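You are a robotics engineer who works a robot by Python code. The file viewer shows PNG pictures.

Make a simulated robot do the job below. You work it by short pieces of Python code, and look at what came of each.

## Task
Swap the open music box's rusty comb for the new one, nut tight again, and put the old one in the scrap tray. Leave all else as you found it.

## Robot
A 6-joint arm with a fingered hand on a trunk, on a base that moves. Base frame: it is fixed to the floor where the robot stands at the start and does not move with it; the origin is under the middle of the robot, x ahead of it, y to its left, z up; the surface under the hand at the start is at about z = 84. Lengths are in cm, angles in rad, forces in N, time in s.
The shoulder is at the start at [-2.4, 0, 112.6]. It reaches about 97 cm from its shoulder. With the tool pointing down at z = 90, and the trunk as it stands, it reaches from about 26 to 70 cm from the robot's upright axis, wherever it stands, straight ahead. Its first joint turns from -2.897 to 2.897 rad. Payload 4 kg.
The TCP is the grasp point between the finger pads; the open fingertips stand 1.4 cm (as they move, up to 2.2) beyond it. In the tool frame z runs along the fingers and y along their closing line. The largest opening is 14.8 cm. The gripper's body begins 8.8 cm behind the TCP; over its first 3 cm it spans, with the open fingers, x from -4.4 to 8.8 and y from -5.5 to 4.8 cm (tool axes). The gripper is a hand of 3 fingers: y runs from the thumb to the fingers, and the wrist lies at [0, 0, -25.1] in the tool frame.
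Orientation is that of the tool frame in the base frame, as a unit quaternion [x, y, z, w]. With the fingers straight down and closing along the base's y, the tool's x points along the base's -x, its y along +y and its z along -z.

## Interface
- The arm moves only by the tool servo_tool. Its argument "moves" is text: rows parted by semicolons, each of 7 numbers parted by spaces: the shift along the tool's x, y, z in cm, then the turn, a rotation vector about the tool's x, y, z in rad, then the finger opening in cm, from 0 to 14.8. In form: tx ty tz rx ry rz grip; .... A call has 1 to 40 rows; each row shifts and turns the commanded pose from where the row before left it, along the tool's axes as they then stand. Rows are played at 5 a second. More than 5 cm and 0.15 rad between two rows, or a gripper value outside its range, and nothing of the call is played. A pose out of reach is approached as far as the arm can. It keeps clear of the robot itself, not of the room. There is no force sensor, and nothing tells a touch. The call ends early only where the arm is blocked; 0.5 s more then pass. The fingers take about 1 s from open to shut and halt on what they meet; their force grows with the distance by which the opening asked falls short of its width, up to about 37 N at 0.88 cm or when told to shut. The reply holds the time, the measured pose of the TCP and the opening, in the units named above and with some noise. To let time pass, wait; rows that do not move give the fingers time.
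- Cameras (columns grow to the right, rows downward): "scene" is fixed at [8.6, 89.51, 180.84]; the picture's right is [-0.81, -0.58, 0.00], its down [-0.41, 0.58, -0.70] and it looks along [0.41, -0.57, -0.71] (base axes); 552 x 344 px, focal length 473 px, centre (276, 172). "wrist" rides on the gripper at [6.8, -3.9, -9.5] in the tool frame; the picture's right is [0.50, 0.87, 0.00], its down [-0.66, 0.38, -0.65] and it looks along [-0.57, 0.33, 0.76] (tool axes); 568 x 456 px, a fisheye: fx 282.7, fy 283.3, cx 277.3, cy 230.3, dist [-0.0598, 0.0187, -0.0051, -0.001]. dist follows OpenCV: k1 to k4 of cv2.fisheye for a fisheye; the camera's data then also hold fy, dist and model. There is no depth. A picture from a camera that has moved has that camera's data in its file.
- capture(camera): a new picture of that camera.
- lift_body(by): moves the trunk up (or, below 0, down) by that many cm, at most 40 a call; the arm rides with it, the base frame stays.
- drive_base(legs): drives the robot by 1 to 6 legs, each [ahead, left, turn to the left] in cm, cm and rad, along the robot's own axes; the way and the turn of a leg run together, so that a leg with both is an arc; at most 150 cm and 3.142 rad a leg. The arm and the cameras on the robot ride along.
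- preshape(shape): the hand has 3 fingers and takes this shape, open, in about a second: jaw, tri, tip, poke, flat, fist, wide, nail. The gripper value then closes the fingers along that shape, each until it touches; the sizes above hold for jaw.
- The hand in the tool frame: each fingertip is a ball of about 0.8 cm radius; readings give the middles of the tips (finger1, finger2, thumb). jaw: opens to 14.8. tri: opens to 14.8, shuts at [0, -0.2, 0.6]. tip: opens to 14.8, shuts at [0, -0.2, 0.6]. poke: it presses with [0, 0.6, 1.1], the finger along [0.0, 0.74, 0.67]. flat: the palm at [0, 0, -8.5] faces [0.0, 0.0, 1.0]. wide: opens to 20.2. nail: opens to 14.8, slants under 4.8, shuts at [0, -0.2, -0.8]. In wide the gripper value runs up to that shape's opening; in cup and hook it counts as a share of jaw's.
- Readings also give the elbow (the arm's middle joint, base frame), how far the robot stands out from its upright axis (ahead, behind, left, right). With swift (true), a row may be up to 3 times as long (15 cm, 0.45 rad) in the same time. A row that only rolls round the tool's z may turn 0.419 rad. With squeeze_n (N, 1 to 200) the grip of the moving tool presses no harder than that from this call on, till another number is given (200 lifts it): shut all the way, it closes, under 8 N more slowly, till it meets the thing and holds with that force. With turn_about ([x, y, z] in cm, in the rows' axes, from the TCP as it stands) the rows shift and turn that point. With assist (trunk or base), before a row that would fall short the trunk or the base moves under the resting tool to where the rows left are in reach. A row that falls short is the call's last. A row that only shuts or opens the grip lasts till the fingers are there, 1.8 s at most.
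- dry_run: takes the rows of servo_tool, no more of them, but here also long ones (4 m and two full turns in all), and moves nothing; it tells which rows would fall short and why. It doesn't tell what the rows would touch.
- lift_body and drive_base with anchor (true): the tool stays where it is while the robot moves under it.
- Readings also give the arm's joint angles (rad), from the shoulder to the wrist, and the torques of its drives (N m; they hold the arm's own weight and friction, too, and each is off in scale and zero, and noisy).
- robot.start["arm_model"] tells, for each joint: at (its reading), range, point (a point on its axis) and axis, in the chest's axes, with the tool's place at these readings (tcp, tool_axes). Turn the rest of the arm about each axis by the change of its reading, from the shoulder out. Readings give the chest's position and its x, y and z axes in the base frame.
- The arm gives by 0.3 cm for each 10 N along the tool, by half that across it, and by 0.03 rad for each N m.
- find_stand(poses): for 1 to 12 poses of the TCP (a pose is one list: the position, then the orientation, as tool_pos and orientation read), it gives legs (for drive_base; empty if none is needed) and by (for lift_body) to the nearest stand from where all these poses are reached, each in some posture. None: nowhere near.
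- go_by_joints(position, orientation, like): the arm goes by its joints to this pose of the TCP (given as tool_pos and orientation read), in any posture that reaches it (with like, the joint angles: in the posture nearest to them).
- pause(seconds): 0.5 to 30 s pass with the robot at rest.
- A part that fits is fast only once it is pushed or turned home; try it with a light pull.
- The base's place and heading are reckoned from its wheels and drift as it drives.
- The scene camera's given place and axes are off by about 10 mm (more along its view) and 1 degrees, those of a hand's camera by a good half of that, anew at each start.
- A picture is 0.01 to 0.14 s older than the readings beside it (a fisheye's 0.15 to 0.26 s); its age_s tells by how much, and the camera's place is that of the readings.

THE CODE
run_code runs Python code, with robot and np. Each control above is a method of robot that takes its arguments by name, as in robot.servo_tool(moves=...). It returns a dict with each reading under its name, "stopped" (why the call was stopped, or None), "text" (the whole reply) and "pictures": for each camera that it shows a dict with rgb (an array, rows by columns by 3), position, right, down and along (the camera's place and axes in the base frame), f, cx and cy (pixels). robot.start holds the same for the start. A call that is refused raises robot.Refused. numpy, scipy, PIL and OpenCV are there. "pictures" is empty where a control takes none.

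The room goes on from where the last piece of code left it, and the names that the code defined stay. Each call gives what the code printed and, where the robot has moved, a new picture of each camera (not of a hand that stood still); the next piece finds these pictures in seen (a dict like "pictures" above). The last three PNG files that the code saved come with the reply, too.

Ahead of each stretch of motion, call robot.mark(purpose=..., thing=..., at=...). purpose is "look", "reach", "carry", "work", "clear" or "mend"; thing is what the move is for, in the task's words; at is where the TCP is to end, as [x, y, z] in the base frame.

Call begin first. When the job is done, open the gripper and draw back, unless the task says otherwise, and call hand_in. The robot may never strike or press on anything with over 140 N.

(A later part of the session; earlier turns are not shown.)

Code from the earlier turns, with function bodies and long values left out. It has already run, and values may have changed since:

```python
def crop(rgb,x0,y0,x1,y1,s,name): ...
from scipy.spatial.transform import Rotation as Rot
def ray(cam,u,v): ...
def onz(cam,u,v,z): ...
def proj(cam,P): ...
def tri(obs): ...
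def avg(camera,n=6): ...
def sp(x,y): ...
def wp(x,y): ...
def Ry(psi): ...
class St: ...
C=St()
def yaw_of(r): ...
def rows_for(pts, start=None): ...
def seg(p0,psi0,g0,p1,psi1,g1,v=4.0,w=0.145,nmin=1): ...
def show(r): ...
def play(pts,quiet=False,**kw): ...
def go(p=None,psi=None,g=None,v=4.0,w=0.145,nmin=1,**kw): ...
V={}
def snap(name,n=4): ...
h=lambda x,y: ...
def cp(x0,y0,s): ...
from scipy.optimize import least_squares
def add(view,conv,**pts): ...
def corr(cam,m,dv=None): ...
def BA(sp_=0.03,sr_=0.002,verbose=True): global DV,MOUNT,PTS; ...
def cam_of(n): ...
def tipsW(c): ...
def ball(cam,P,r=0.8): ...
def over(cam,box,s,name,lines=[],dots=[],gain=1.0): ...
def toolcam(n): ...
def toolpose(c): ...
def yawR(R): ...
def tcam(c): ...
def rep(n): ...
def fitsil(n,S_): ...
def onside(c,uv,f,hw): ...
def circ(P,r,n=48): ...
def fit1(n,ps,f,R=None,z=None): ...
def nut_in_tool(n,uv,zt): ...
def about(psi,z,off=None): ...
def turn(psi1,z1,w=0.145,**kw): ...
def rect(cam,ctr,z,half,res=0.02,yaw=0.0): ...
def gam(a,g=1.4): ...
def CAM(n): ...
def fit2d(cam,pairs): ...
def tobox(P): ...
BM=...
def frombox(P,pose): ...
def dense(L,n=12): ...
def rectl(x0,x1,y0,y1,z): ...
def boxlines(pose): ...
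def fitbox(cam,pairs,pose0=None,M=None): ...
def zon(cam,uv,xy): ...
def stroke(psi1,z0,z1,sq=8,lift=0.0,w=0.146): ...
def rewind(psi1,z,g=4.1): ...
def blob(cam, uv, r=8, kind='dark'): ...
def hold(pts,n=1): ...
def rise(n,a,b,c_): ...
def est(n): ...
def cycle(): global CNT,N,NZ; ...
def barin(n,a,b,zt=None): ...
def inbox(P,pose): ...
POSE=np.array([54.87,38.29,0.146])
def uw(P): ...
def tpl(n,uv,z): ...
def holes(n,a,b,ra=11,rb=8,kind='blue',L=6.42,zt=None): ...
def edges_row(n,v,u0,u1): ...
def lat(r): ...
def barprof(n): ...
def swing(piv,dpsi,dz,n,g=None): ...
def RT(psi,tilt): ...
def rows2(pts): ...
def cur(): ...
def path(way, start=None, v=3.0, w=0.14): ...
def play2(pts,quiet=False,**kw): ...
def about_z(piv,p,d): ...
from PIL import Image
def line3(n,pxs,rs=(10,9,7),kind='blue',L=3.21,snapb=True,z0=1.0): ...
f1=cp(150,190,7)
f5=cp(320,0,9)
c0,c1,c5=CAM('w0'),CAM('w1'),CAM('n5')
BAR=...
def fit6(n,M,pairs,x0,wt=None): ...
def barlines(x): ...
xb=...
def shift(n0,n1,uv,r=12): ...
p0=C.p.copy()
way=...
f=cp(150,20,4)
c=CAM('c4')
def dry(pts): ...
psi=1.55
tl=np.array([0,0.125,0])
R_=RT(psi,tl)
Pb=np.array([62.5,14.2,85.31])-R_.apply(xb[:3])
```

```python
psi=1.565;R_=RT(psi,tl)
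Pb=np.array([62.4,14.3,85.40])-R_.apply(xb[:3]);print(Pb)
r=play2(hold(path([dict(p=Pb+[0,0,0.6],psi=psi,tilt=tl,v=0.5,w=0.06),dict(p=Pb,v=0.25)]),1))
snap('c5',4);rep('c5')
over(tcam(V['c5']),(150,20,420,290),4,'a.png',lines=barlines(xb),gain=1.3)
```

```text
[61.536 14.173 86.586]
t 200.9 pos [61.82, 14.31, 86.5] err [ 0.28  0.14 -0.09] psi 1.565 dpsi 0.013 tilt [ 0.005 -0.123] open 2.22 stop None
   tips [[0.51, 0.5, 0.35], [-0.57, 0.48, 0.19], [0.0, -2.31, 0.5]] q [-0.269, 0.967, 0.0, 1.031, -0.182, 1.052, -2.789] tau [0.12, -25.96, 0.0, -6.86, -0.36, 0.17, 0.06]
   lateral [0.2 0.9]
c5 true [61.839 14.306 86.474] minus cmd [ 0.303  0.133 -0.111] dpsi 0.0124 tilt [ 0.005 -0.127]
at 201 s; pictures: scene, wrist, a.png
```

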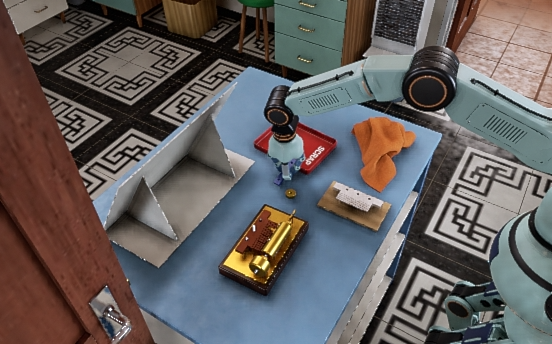

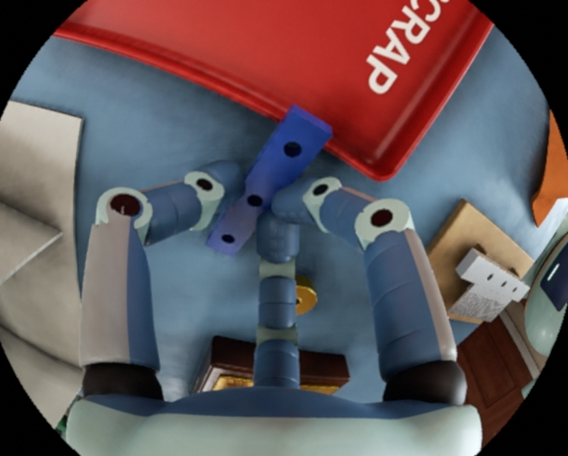

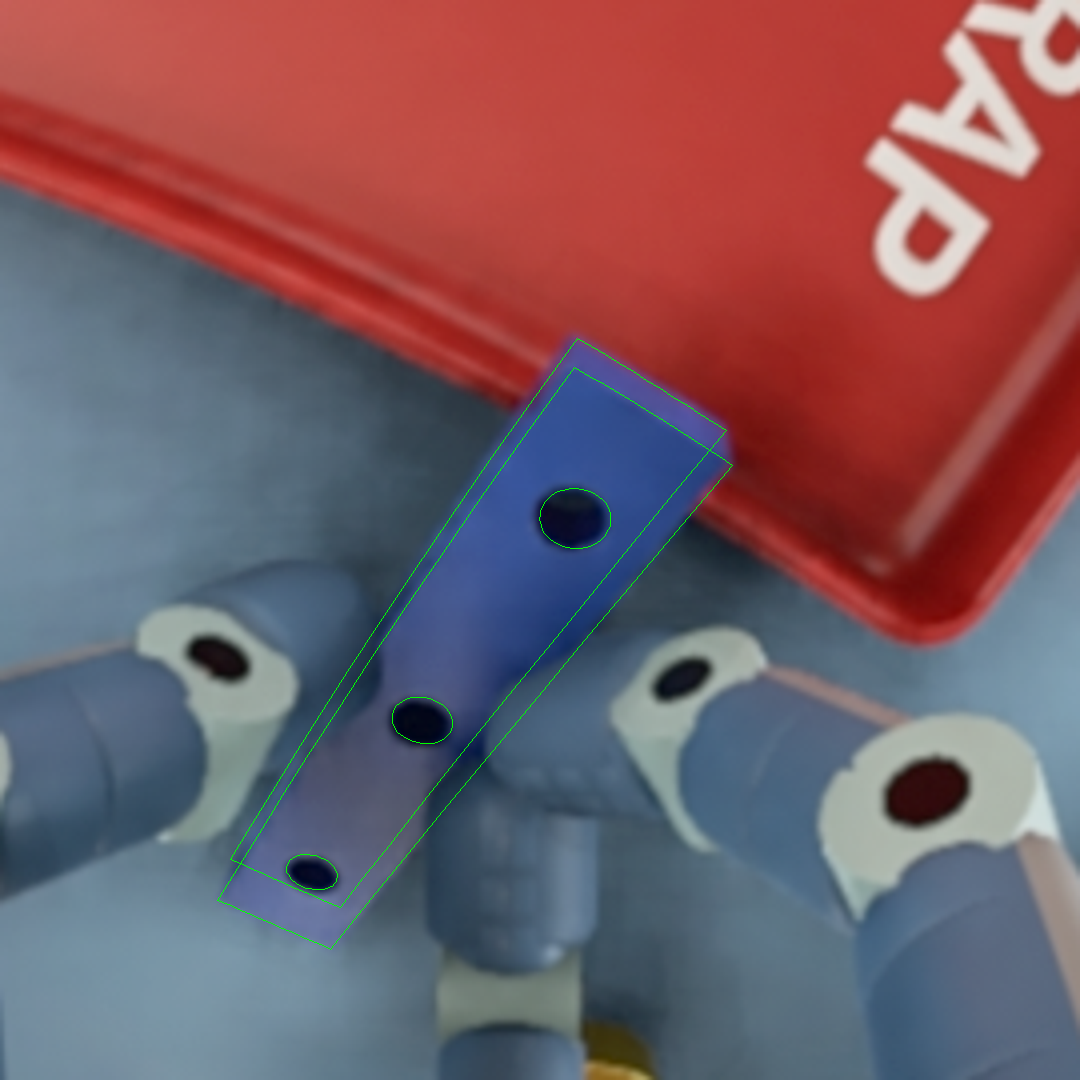

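```python
BARREST=(C.p.copy(),C.psi,C.tilt.copy())
R_=RT(C.psi,C.tilt);p0=C.p.copy()
p1=p0+R_.apply([0,-0.15,-2.2])
robot.mark(purpose='clear',thing='clamp bar',at=p1.round(2).tolist())
pts=[(p0,C.psi,C.tilt,3.6)]+path([dict(p=p0+R_.apply([0,-0.12,-0.4]),g=3.6),dict(p=p1,v=1.0)],start=(p0,C.psi,C.tilt,3.6))
r=play2(hold(pts,1))
snap('c6',4);rep('c6')
over(tcam(V['c6']),(150,20,420,290),4,'a.png',gain=1.3)
s=avg('scene',8)
crop(gam(s['rgb']),210,190,320,300,9,'b.png')
```

```text
t 202.8 pos [61.91, 14.35, 88.79] err [ 0.22 -0.1   0.02] psi 1.565 dpsi 0.013 tilt [ 0.006 -0.124] open 3.71 stop None
   tips [[2.21, 1.32, 0.45], [-2.22, 1.26, 0.61], [0.0, -2.62, 0.62]] q [-0.272, 0.941, 0.0, 1.018, -0.178, 1.091, -2.794] tau [0.29, -24.1, -0.27, -6.73, -0.25, 0.3, 0.01]
   lateral [0.8 0.5]
c6 true [61.892 14.451 88.794] minus cmd [0.204 0.005 0.025] dpsi 0.0126 tilt [ 0.007 -0.125]
at 203 s; pictures: scene, wrist, a.png, b.png
```

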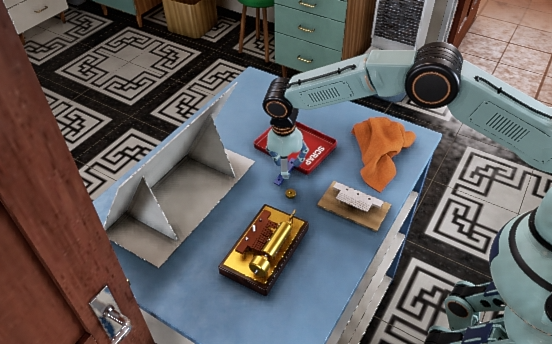

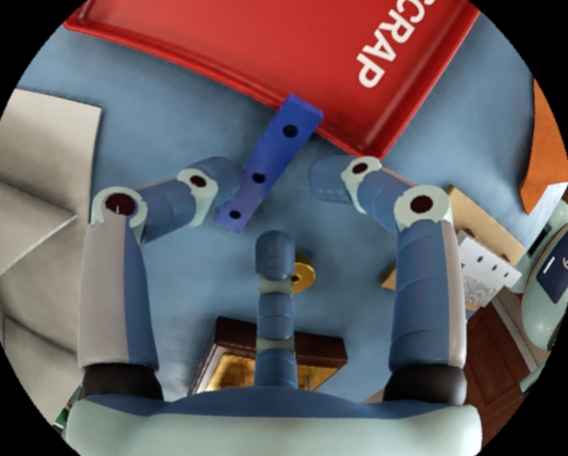

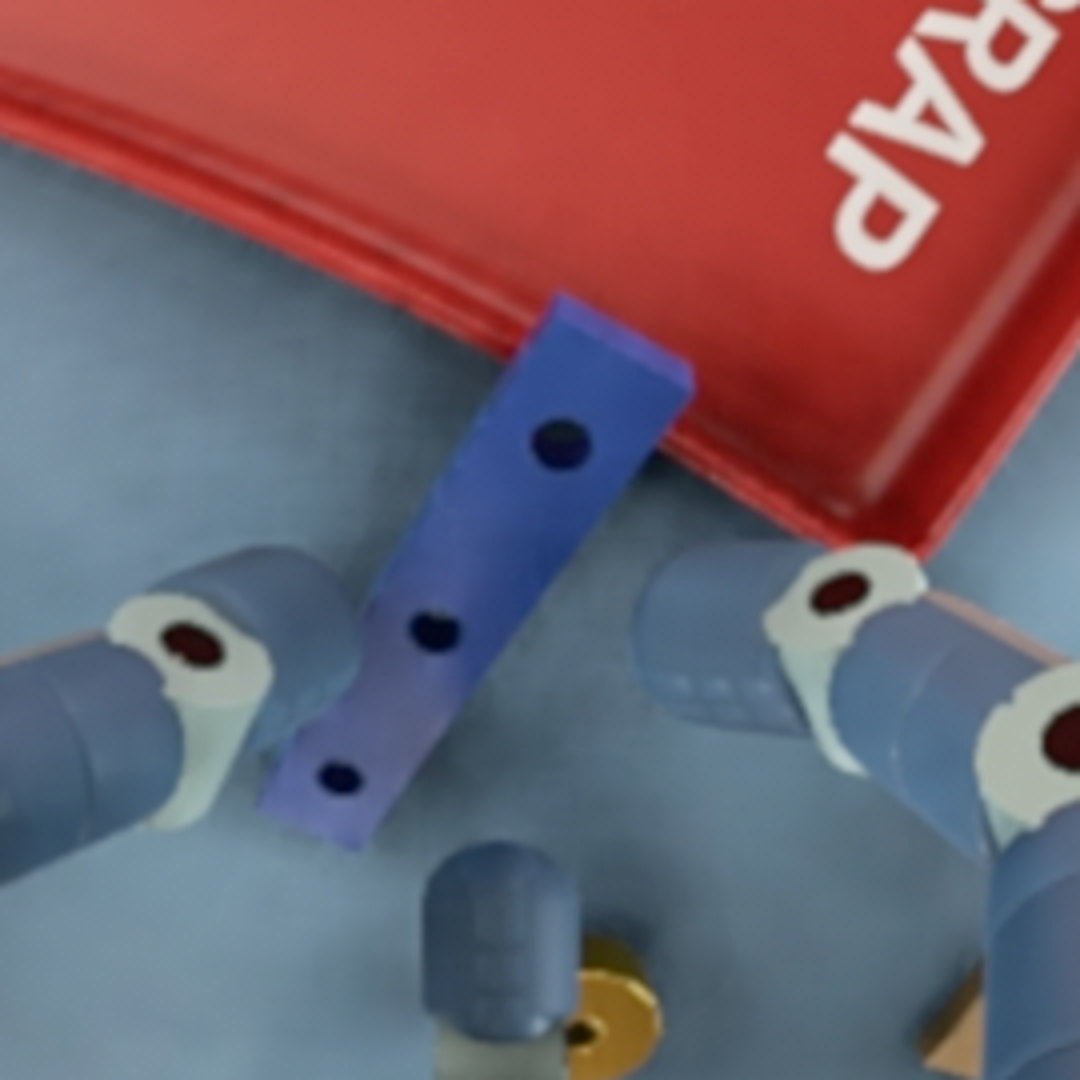

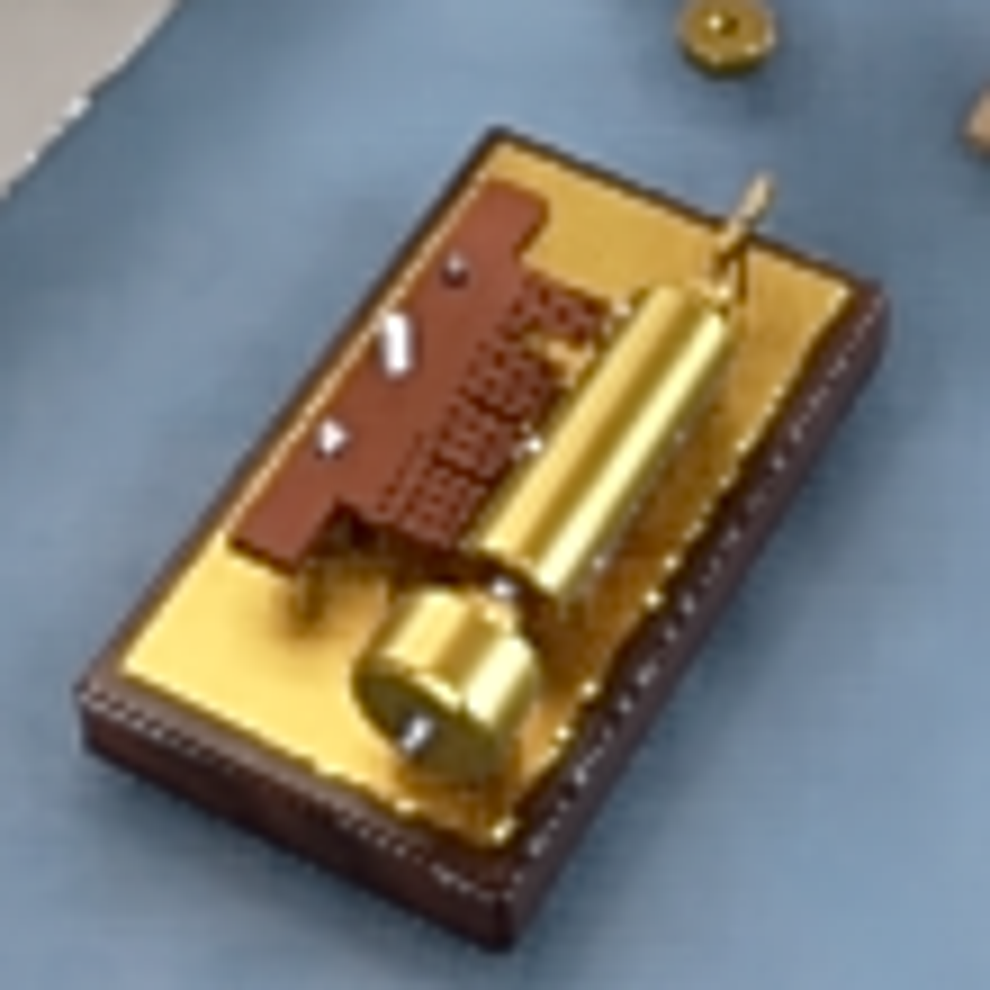

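```python
f=cp(150,20,4)
xr=fit6('c6',BAR,{'hf':f(561,445),'hm':f(435,632),'hn':f(340,778),'fr':f(694,394),'flb':f(562,292),'frb':f(692,368),'nl':f(258,808),'nr':f(360,852)},[0,-0.9,3.3,0,0.17,0])
p_,R_=toolpose(V['c6']);p_=est('c6')
BARW=(p_+R_.apply(xr[:3]),R_*Rot.from_rotvec(xr[3:]));print(BARW[0],BARW[1].as_matrix().T)
C.p=est('c6');C.psi+=0.0115
G1=np.array([0.8,0,0]);tgt=frombox(G1,POSE);tgt[2]=95.3;psi=POSE[2]+np.pi/2
robot.mark(purpose='reach',thing='rusty comb',at=[round(tgt[0],2),round(tgt[1],2),90.6])
way=[dict(p=C.p+[-0.2,1.0,2.2],g=4.5,v=2.5,tilt=[0,0.1,0]),dict(p=[60.3,21,94.6],g=7.5,psi=1.62,tilt=[0,0.04,0],v=3.5),dict(p=[57.8,30,96.2],g=10.5,psi=1.68,tilt=[0,0,0],v=3.5),dict(p=tgt+[0.4,-1.8,0.4],g=11.8,psi=psi,v=3.2),dict(p=tgt,g=12,v=1.5)]
r=play2(hold(path(way),2))
snap('d1',5);rep('d1')
Image.fromarray(gam(V['d1']['rgb'],1.3)).resize((1136,912),Image.BICUBIC).save('a.png')
s=avg('scene',8)
crop(gam(s['rgb']),200,170,320,300,8,'b.png')
```

```text
c6 pos [-0.272 -0.807  3.255] rot [-0.045  0.15  -0.013] 
  sd [0.024 0.017 0.062 0.017 0.008 0.003] 
  res [ 0.1  0.   0.3 -0.4  0.4 -0.1  0.1  0.2 -0.6 -0.1  0.1  0.2 -0.3 -0.2
 -0.1  0.3]
[62.73  14.268 85.533] [[ 0.022 -0.962  0.272]
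 [-0.999 -0.011  0.04 ]
 [-0.036 -0.273 -0.961]]
t 205.6 pos [55.71, 38.54, 95.23] err [ 0.05  0.13 -0.07] psi 1.717 dpsi -0.006 tilt [ 0.002 -0.001] open 11.9 stop None
   tips [[5.85, 3.45, 0.6], [-5.9, 3.44, 0.64], [0.01, -6.78, 0.61]] q [-0.602, 1.011, 0.0, 0.712, -0.082, 1.309, -2.665] tau [-1.08, -25.79, -0.58, -6.33, -0.17, 0.04, 0.03]
   lateral [-0.1 -0.1]
d1 true [55.567 38.491 95.096] minus cmd [-0.095  0.085 -0.204] dpsi -0.0042 tilt [ 0.002 -0.004]
at 206 s; pictures: scene, wrist, a.png, b.png
```

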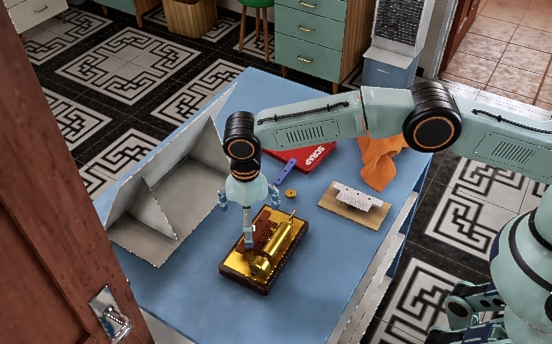

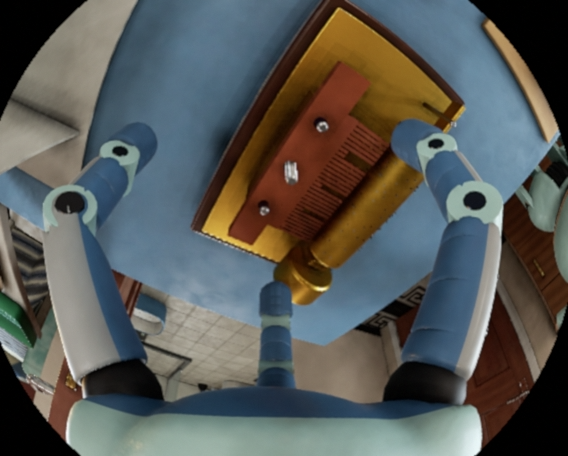

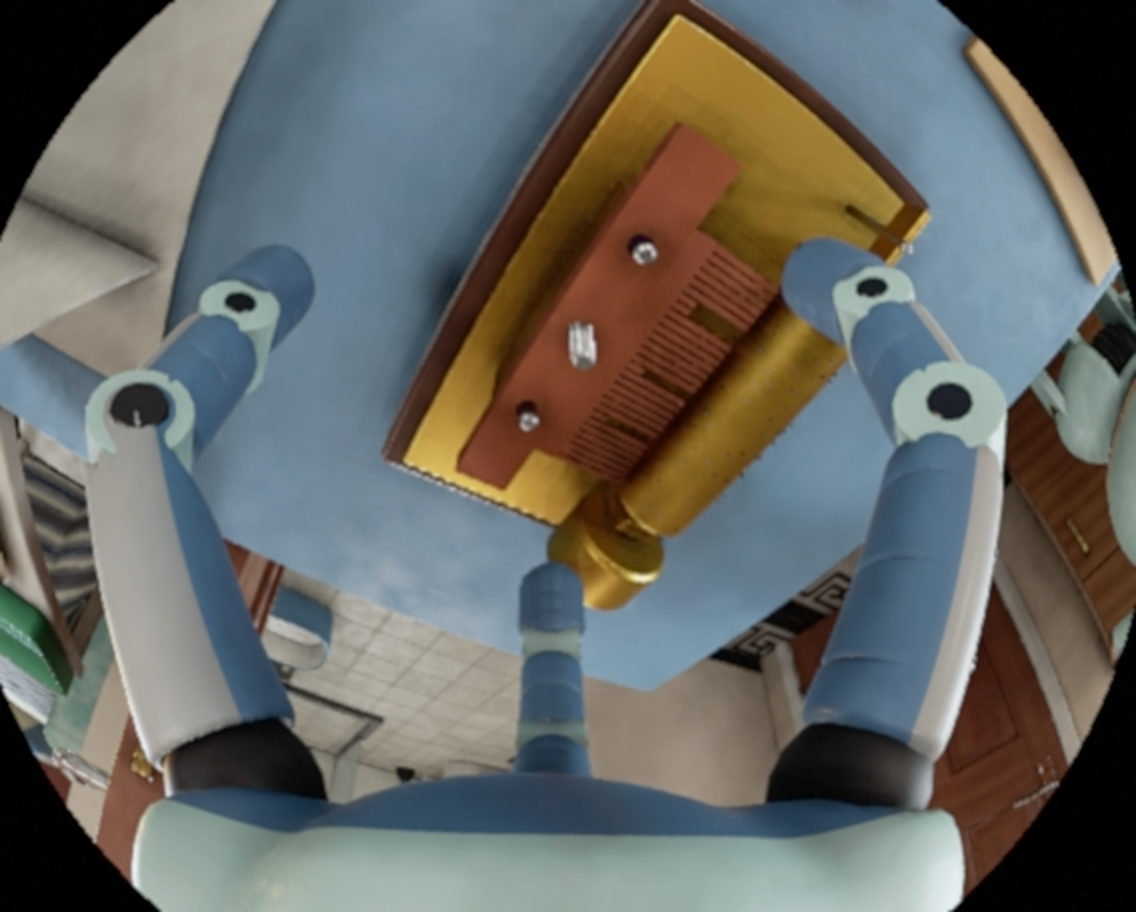

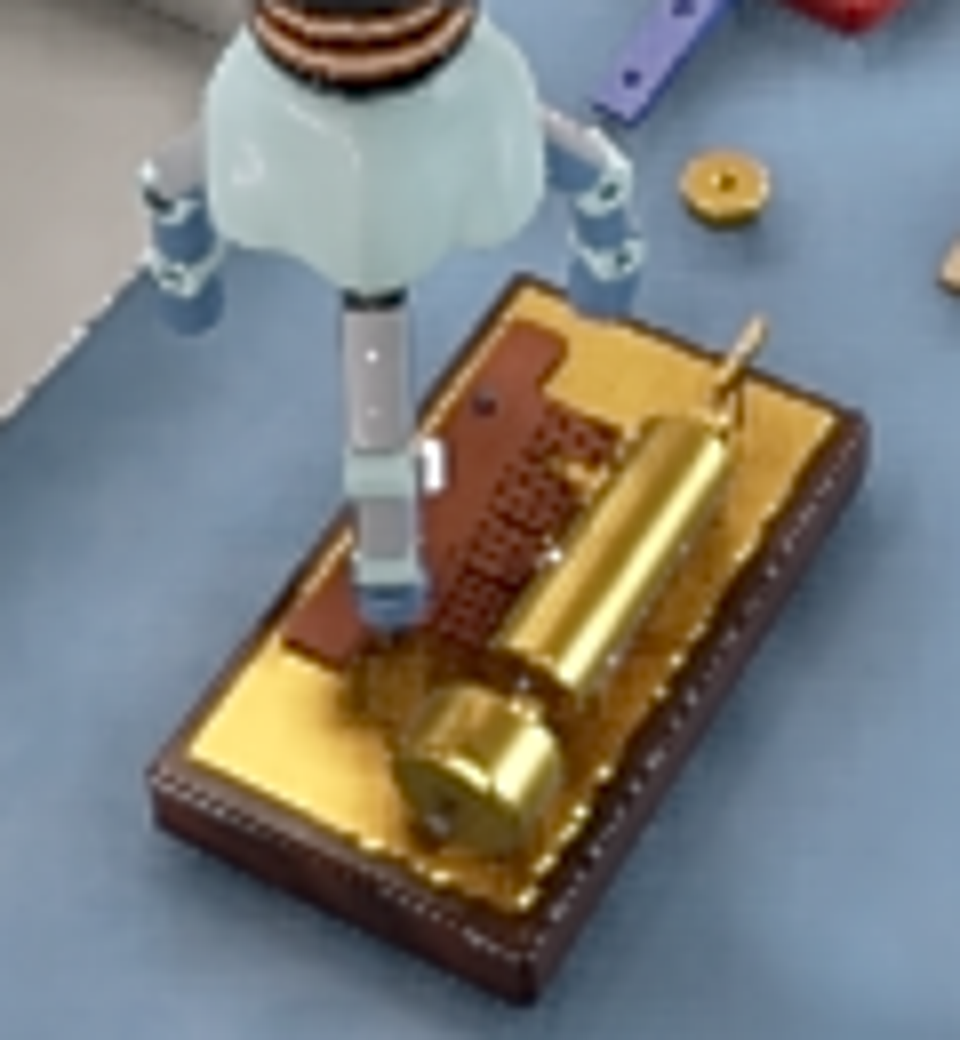

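```python
over(CAM('d1'),(215,50,405,260),5,'a.png',gain=1.4)
over(CAM('d1'),(375,95,475,215),8,'b.png',gain=1.4)
over(CAM('d1'),(70,110,170,220),8,'c.png',gain=1.4)
print(BM)
```

```text
{'nut': array([-0.001,  0.01 , 92.282]), 'bh1': array([ 0.  , -3.2 , 90.58]), 'bh2': array([ 0.  ,  3.2 , 90.58]), 'bar1f': array([-0.89 , -4.597, 90.649]), 'bar1b': array([ 0.897, -4.601, 90.607]), 'bar2f': array([-0.893,  4.598, 90.584]), 'bar2b': array([ 0.941,  4.608, 90.53 ]), 'ear1f': array([-1.  , -6.75, 89.83]), 'ear1b': array([ 1.  , -6.75, 89.83]), 'ear2f': array([-1.  ,  6.75, 89.83]), 'ear2b': array([ 1.  ,  6.75, 89.83]), 'pl1b': array([  2.48, -10.03,  86.85]), 'pl2b': array([ 2.48, 10.03, 86.85]), 'pl1f': array([-0.,  0.,  0.])}
at 206 s; pictures: a.png, b.png, c.png
```

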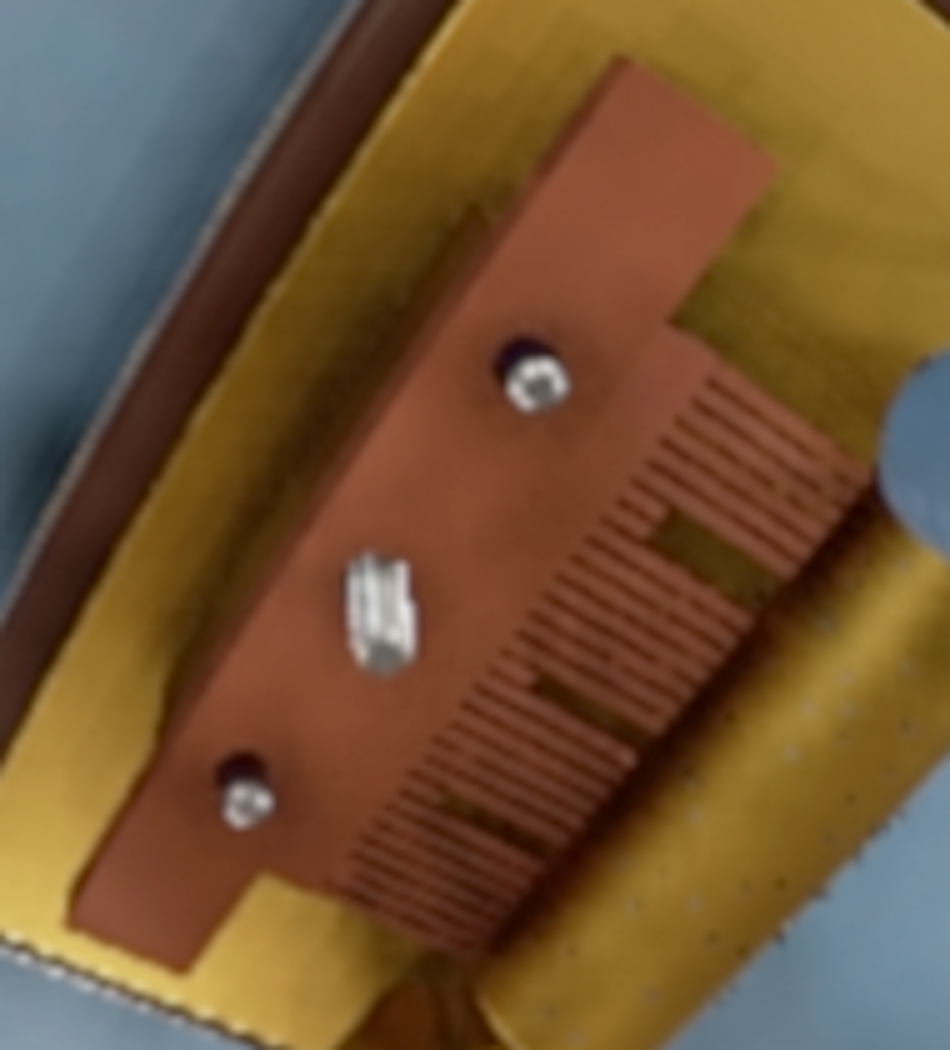

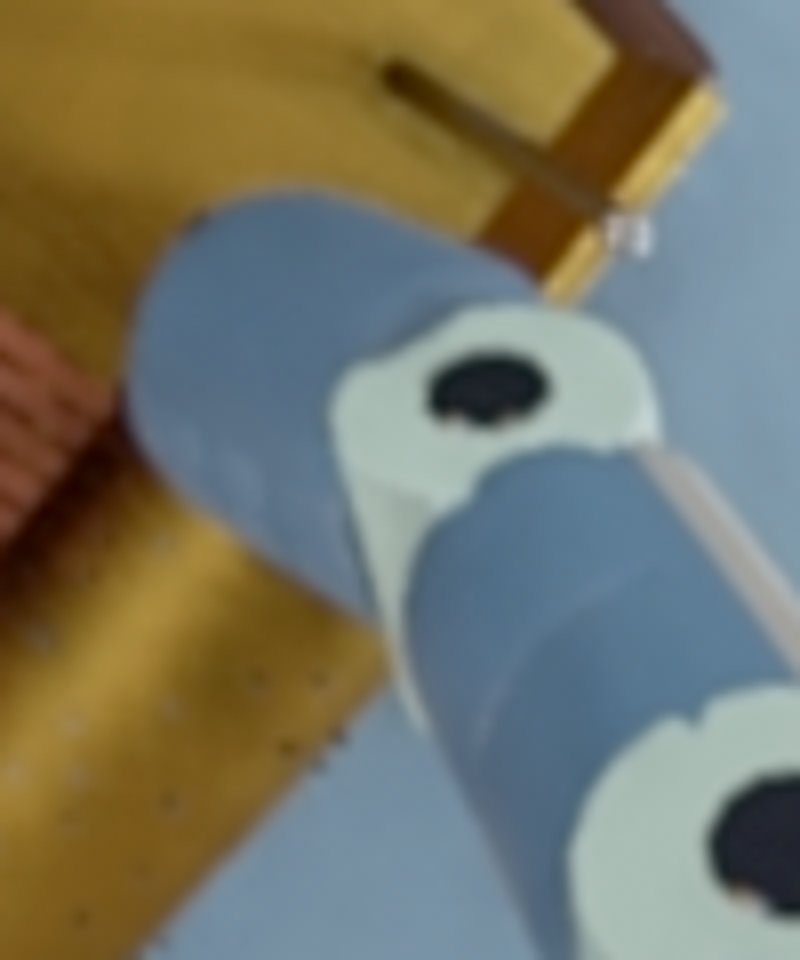

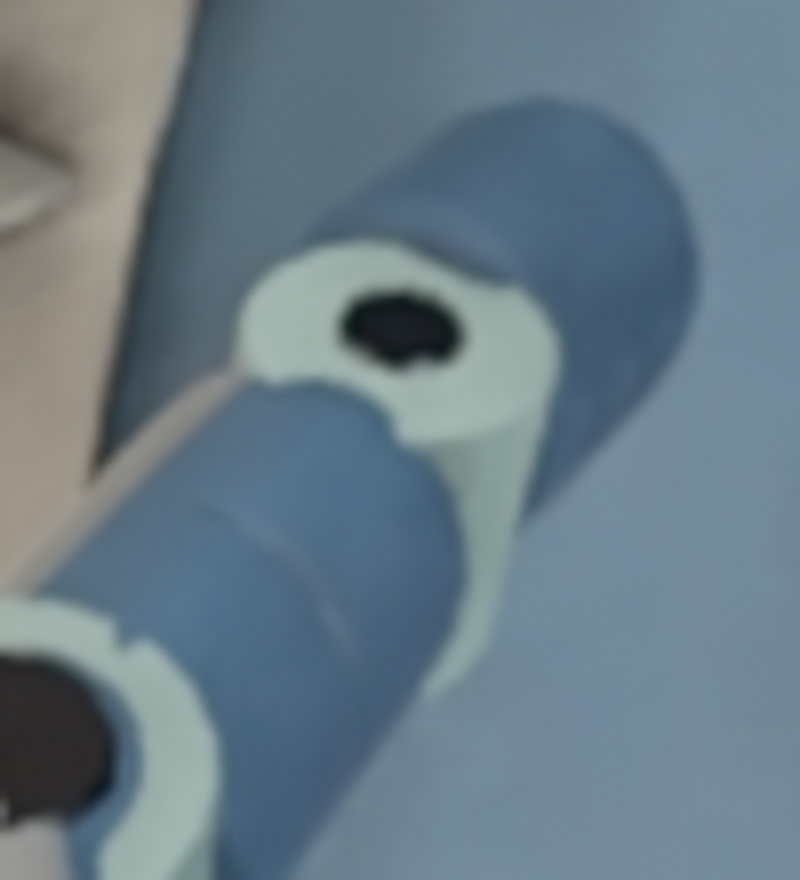

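```python
def ball(n,pts,az):
    tc=tcam(V[n]);rs=[ray(tc,*p) for p in pts];e=np.array([np.cos(az),np.sin(az),0])
    def res(x):
        c=x[0]*e+[0,0,x[1]]
        return [np.linalg.norm(np.cross(c-o,d/np.linalg.norm(d)))-x[2] for o,d in rs]
    s=least_squares(res,[6.5,0.8,1.0]);print('r,z,R',s.x,s.fun.round(2));return s.x
fb=cp(375,95,8);fc=cp(70,110,8)
ball('d1',[fb(*q) for q in [(350,195),(290,187),(210,212),(150,285),(128,370),(150,455),(190,505)]],np.pi/6)
ball('d1',[fc(*q) for q in [(480,115),(550,96),(630,125),(685,200),(700,275),(680,340)]],-np.pi/2)
# comb in tool-like axes: x along comb (far end +), y toward teeth, z down
COMB={'fb':(6.75,-1,0),'ff':(6.75,1,0),'nb':(-6.75,-1,0),'nf':(-6.75,1,0),'fi':(4.5,1,0),'ni':(-4.5,1,0),'ft':(4.5,4.35,0),'nt':(-4.5,4.35,0),
      'hf':(3.2,0,0),'hm':(0,0,0),'hn':(-3.2,0,0),'pf':(3.2,0,-0.77),'pn':(-3.2,0,-0.77),'st':(0,0,-1.57),'fbb':(6.75,-1,0.8)}
def comblines(x,pins=False):
    T=lambda P:Rot.from_rotvec(x[3:]).apply(np.array(P,float))+x[:3]
    c=np.array([(6.75,-1,0),(6.75,1,0),(4.5,1,0),(4.5,4.35,0),(-4.5,4.35,0),(-4.5,1,0),(-6.75,1,0),(-6.75,-1,0),(6.75,-1,0),(6.75,-1,.8),(-6.75,-1,.8),(-6.75,-1,0)])
    L=[T(np.vstack([np.linspace(c[i],c[i+1],12) for i in range(len(c)-1)]))]
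    for h in (-3.2,0,3.2): L.append(T(circ(np.array([h,0,0.]),0.35)))
    if pins:
        for k in ('pf','pn','st'): L.append(T(circ(np.array(COMB[k],float),0.2)))
    return L
f=cp(215,50,5)
xc=fit6('d1',COMB,{'fb':f(634,62),'ff':f(781,166),'nb':f(70,927),'nf':f(185,973),'fi':f(668,320),'ni':f(262,874),'ft':f(876,472),'nt':f(470,961)},[0,0.8,5.4,0,0,0])
over(tcam(V['d1']),(215,50,405,260),5,'a.png',lines=comblines(xc,True),gain=1.4)
```

```text
r,z,R [6.989 1.072 1.06 ] [ 0.    0.    0.   -0.02  0.01  0.01 -0.01]
r,z,R [6.935 0.979 0.969] [-0.01  0.02 -0.   -0.02  0.01 -0.  ]
d1 pos [0.255 0.882 5.296] rot [ 0.014 -0.016  0.004] 
  sd [0.013 0.022 0.062 0.01  0.009 0.003] 
  res [-0.1  0.1 -0.1  0.2 -1.3 -0.2  0.9  0.8 -0.2 -0.1  0.6 -0.6  0.4  0.
 -0.2 -0.3]
at 206 s; pictures: a.png
```

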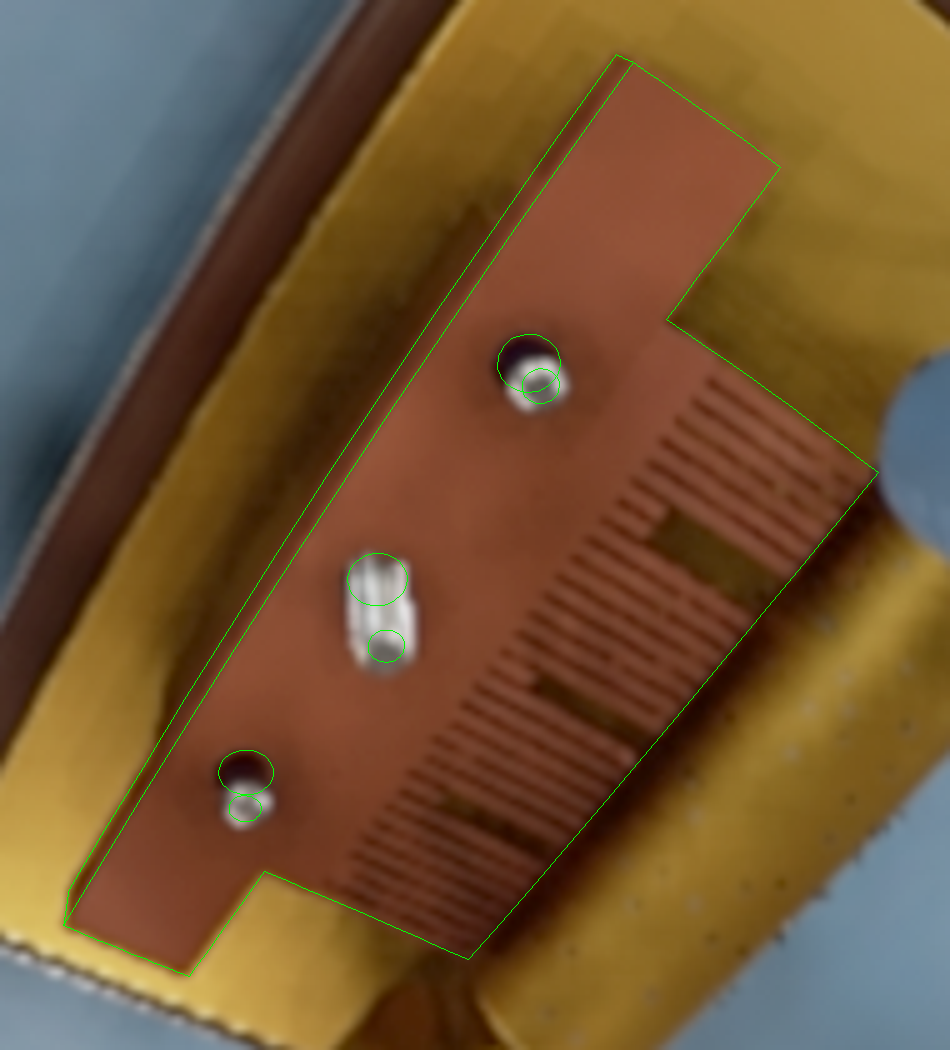

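```python
Rc=Rot.from_rotvec(xc[3:])
def incomb(n,x,uv,z):
    o,d=ray(tcam(V[n]),*uv);R=Rot.from_rotvec(x[3:]).inv();o=R.apply(o-x[:3]);d=R.apply(d);return o+d*(z-o[2])/d[2]
print(incomb('d1',xc,f(478,203),2.98),incomb('d1',xc,f(166,690),2.98))
T=lambda P:Rc.apply(np.array(P,float))+xc[:3]
a=V['d1']['rgb'][50:260,215:405].astype(float)
a=np.clip((a/150)**0.7*255,0,255).astype(np.uint8)
c=dict(tcam(V['d1']));rgb=c['rgb'].copy();rgb[50:260,215:405]=a;c['rgb']=rgb
over(c,(230,70,340,220),7,'a.png',dots=[T((4.5,-1,2.98)),T((-4.5,-1,2.98)),T((4.5,-1,0.8)),T((-4.5,-1,0.8))])
```

```text
[ 4.151 -0.824  2.98 ] [-4.329 -0.79   2.98 ]
at 206 s; pictures: a.png
```

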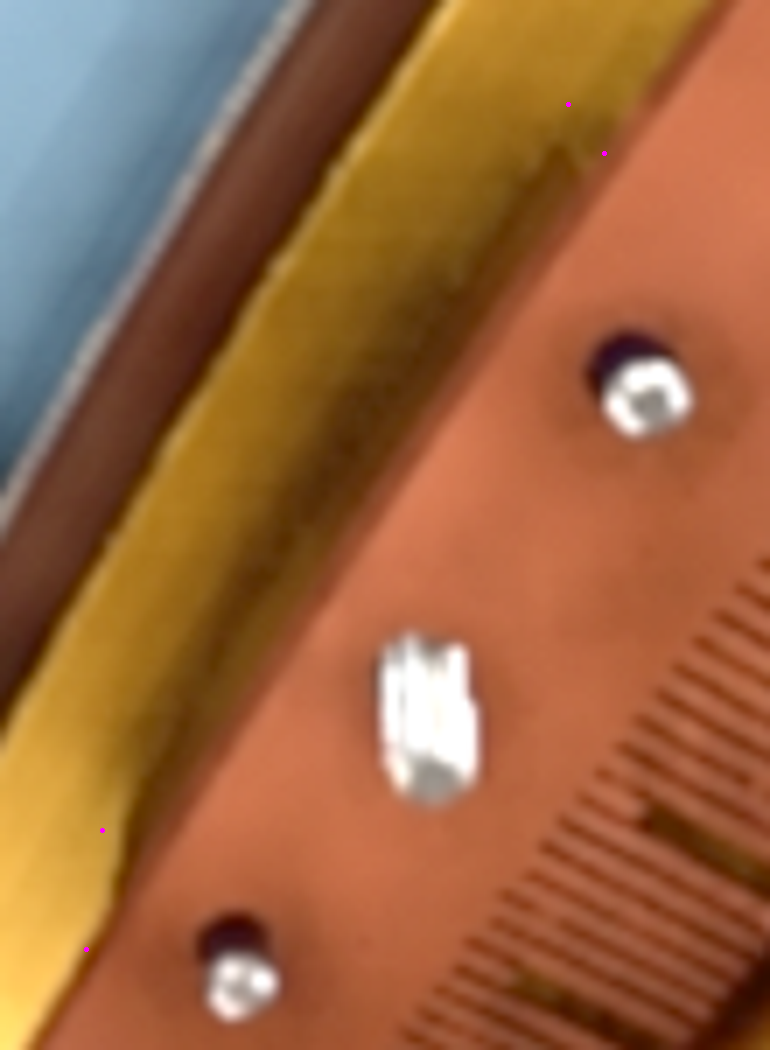

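```python
p=C.p+Ry(C.psi).apply([0.2,0.12,4.7]);print(p)
r=play2(hold(path([dict(p=C.p+Ry(C.psi).apply([0.2,0.12,1.3]),g=11.7,v=1.5),dict(p=p+[0,0,0.8],v=1.0),dict(p=p,v=0.45)]),2))
snap('d2',4);rep('d2')
Image.fromarray(gam(V['d2']['rgb'],1.3)).resize((1136,912),Image.BICUBIC).save('a.png')
```

```text
[55.572 38.191 90.6  ]
t 207.2 pos [55.54, 38.37, 90.54] err [-0.03  0.18 -0.06] psi 1.717 dpsi -0.006 tilt [ 0.002 -0.001] open 11.55 stop None
   tips [[5.74, 3.39, 0.61], [-5.79, 3.3, 0.6], [-0.04, -6.73, 0.56]] q [-0.593, 1.049, 0.0, 0.77, -0.082, 1.213, -2.665] tau [-1.11, -26.35, -0.1, -6.52, -0.13, 0.12, 0.12]
   lateral [ 0.2 -0.1]
d2 true [55.514 38.236 90.467] minus cmd [-0.058  0.045 -0.133] dpsi -0.0053 tilt [ 0.003 -0.003]
at 207 s; pictures: scene, wrist, a.png
```

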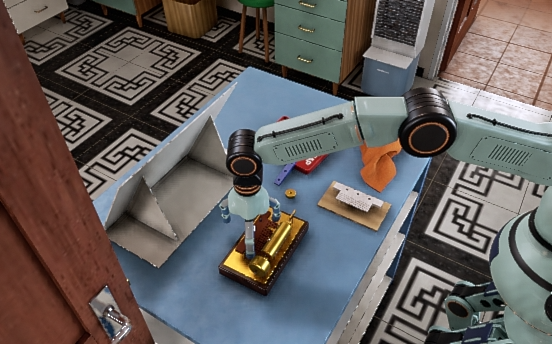

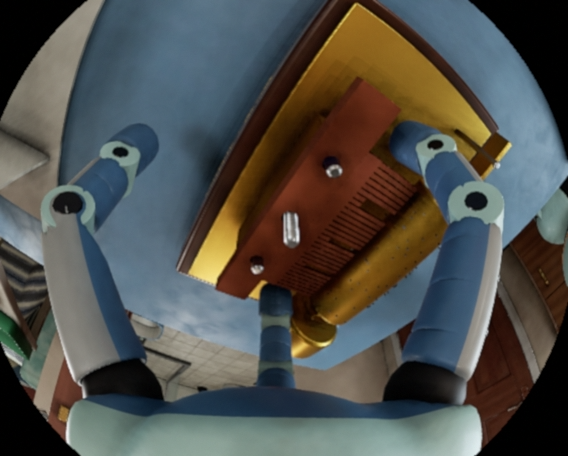

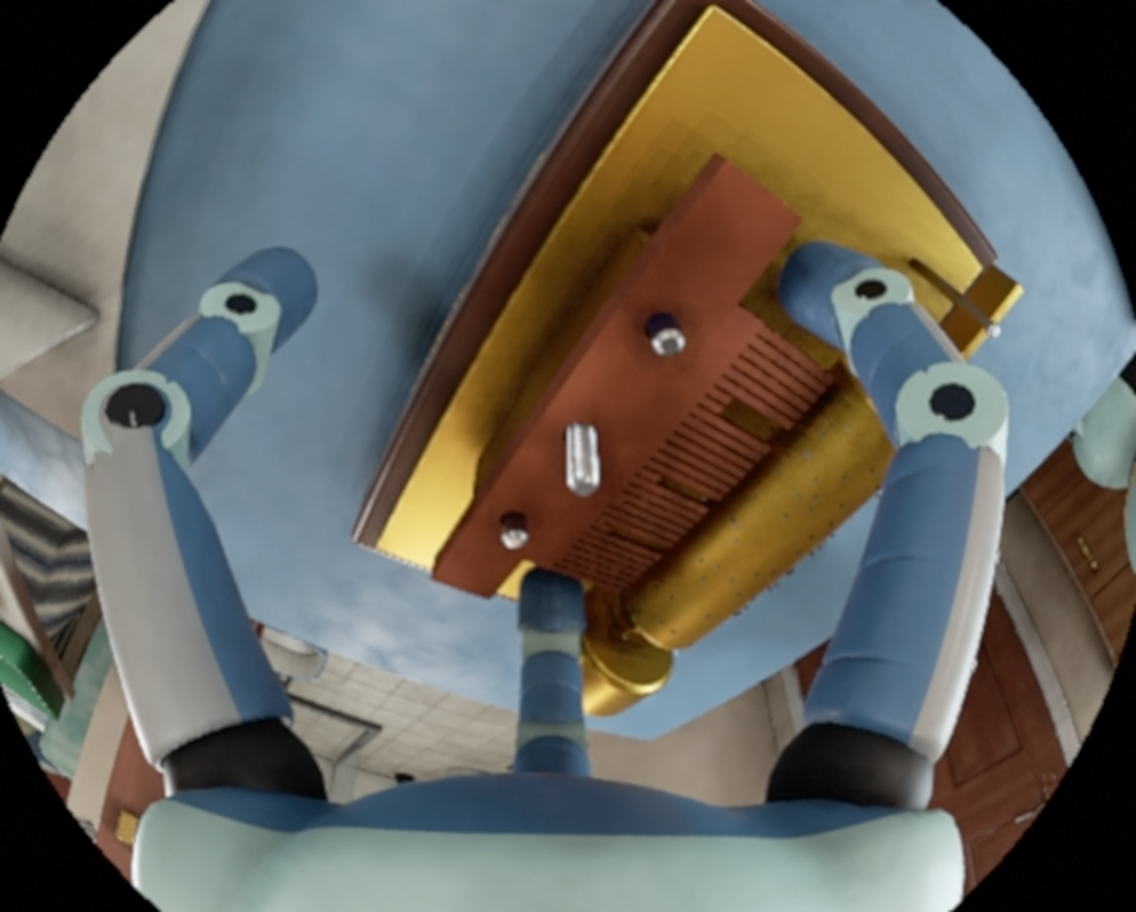

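```python
def autocomb(n,x0,keys=('fb','ff','nb','nf','fi','ni','ft','nt'),half=7):
    pass
over(tcam(V['d2']),(205,65,430,310),4,'a.png',lines=comblines(np.r_[xc[:3]-[0.2,0.12,4.7],xc[3:]],True),gain=1.5)
```

```text
at 207 s; pictures: a.png
```

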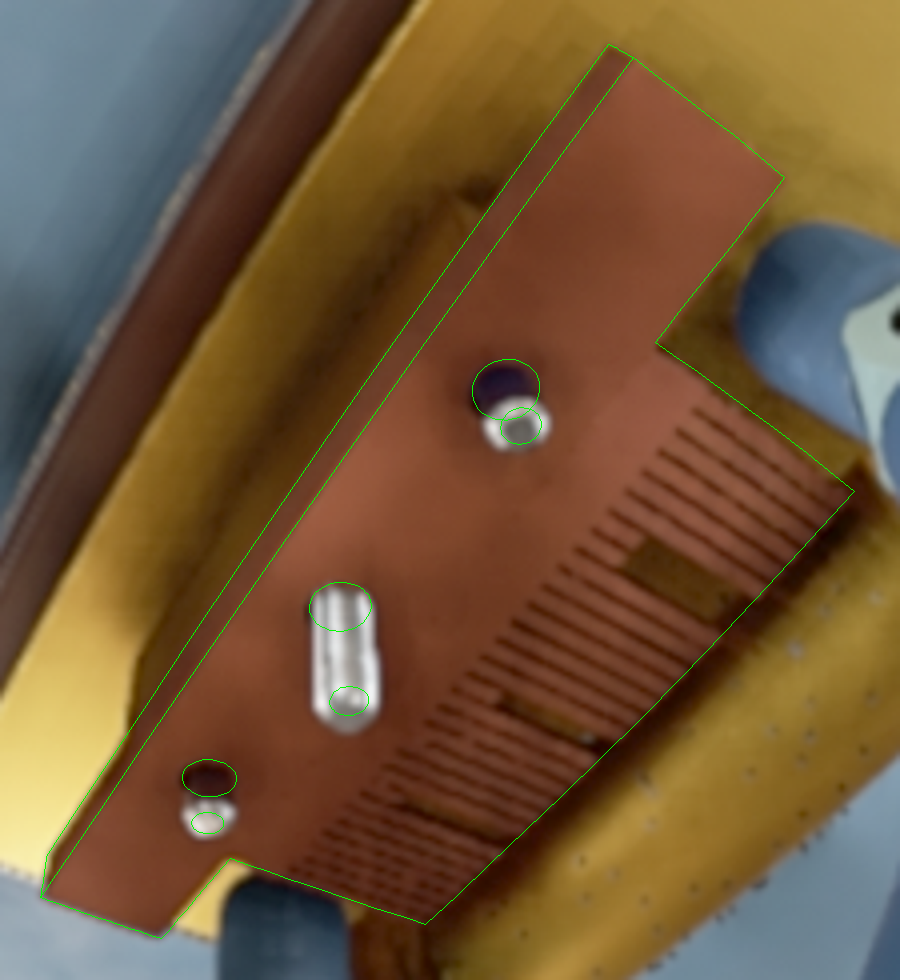

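```python
x_d2=np.r_[xc[:3]-[0.2,0.12,4.7],xc[3:]]
r=play2(hold([(C.p.copy(),C.psi,C.tilt,0.0)],1),squeeze_n=15)
snap('d3',4);rep('d3')
over(tcam(V['d3']),(195,65,435,315),4,'a.png',lines=comblines(x_d2,True),gain=1.5)
```

```text
t 212.6 pos [55.34, 38.51, 90.32] err [-0.23  0.32 -0.28] psi 1.717 dpsi -0.006 tilt [ 0.005 -0.004] open 7.5 stop None
   tips [[4.6, 2.29, 0.62], [-4.37, 2.2, 0.61], [-0.01, -3.85, 0.57]] q [-0.595, 1.047, 0.0, 0.784, -0.086, 1.203, -2.662] tau [-0.1, -30.81, -0.5, -10.73, -0.73, -1.1, -0.04]
   lateral [-5.2 -0.7]
d3 true [55.335 38.319 90.261] minus cmd [-0.236  0.127 -0.339] dpsi -0.0040 tilt [ 0.003 -0.007]
at 213 s; pictures: scene, wrist, a.png
```

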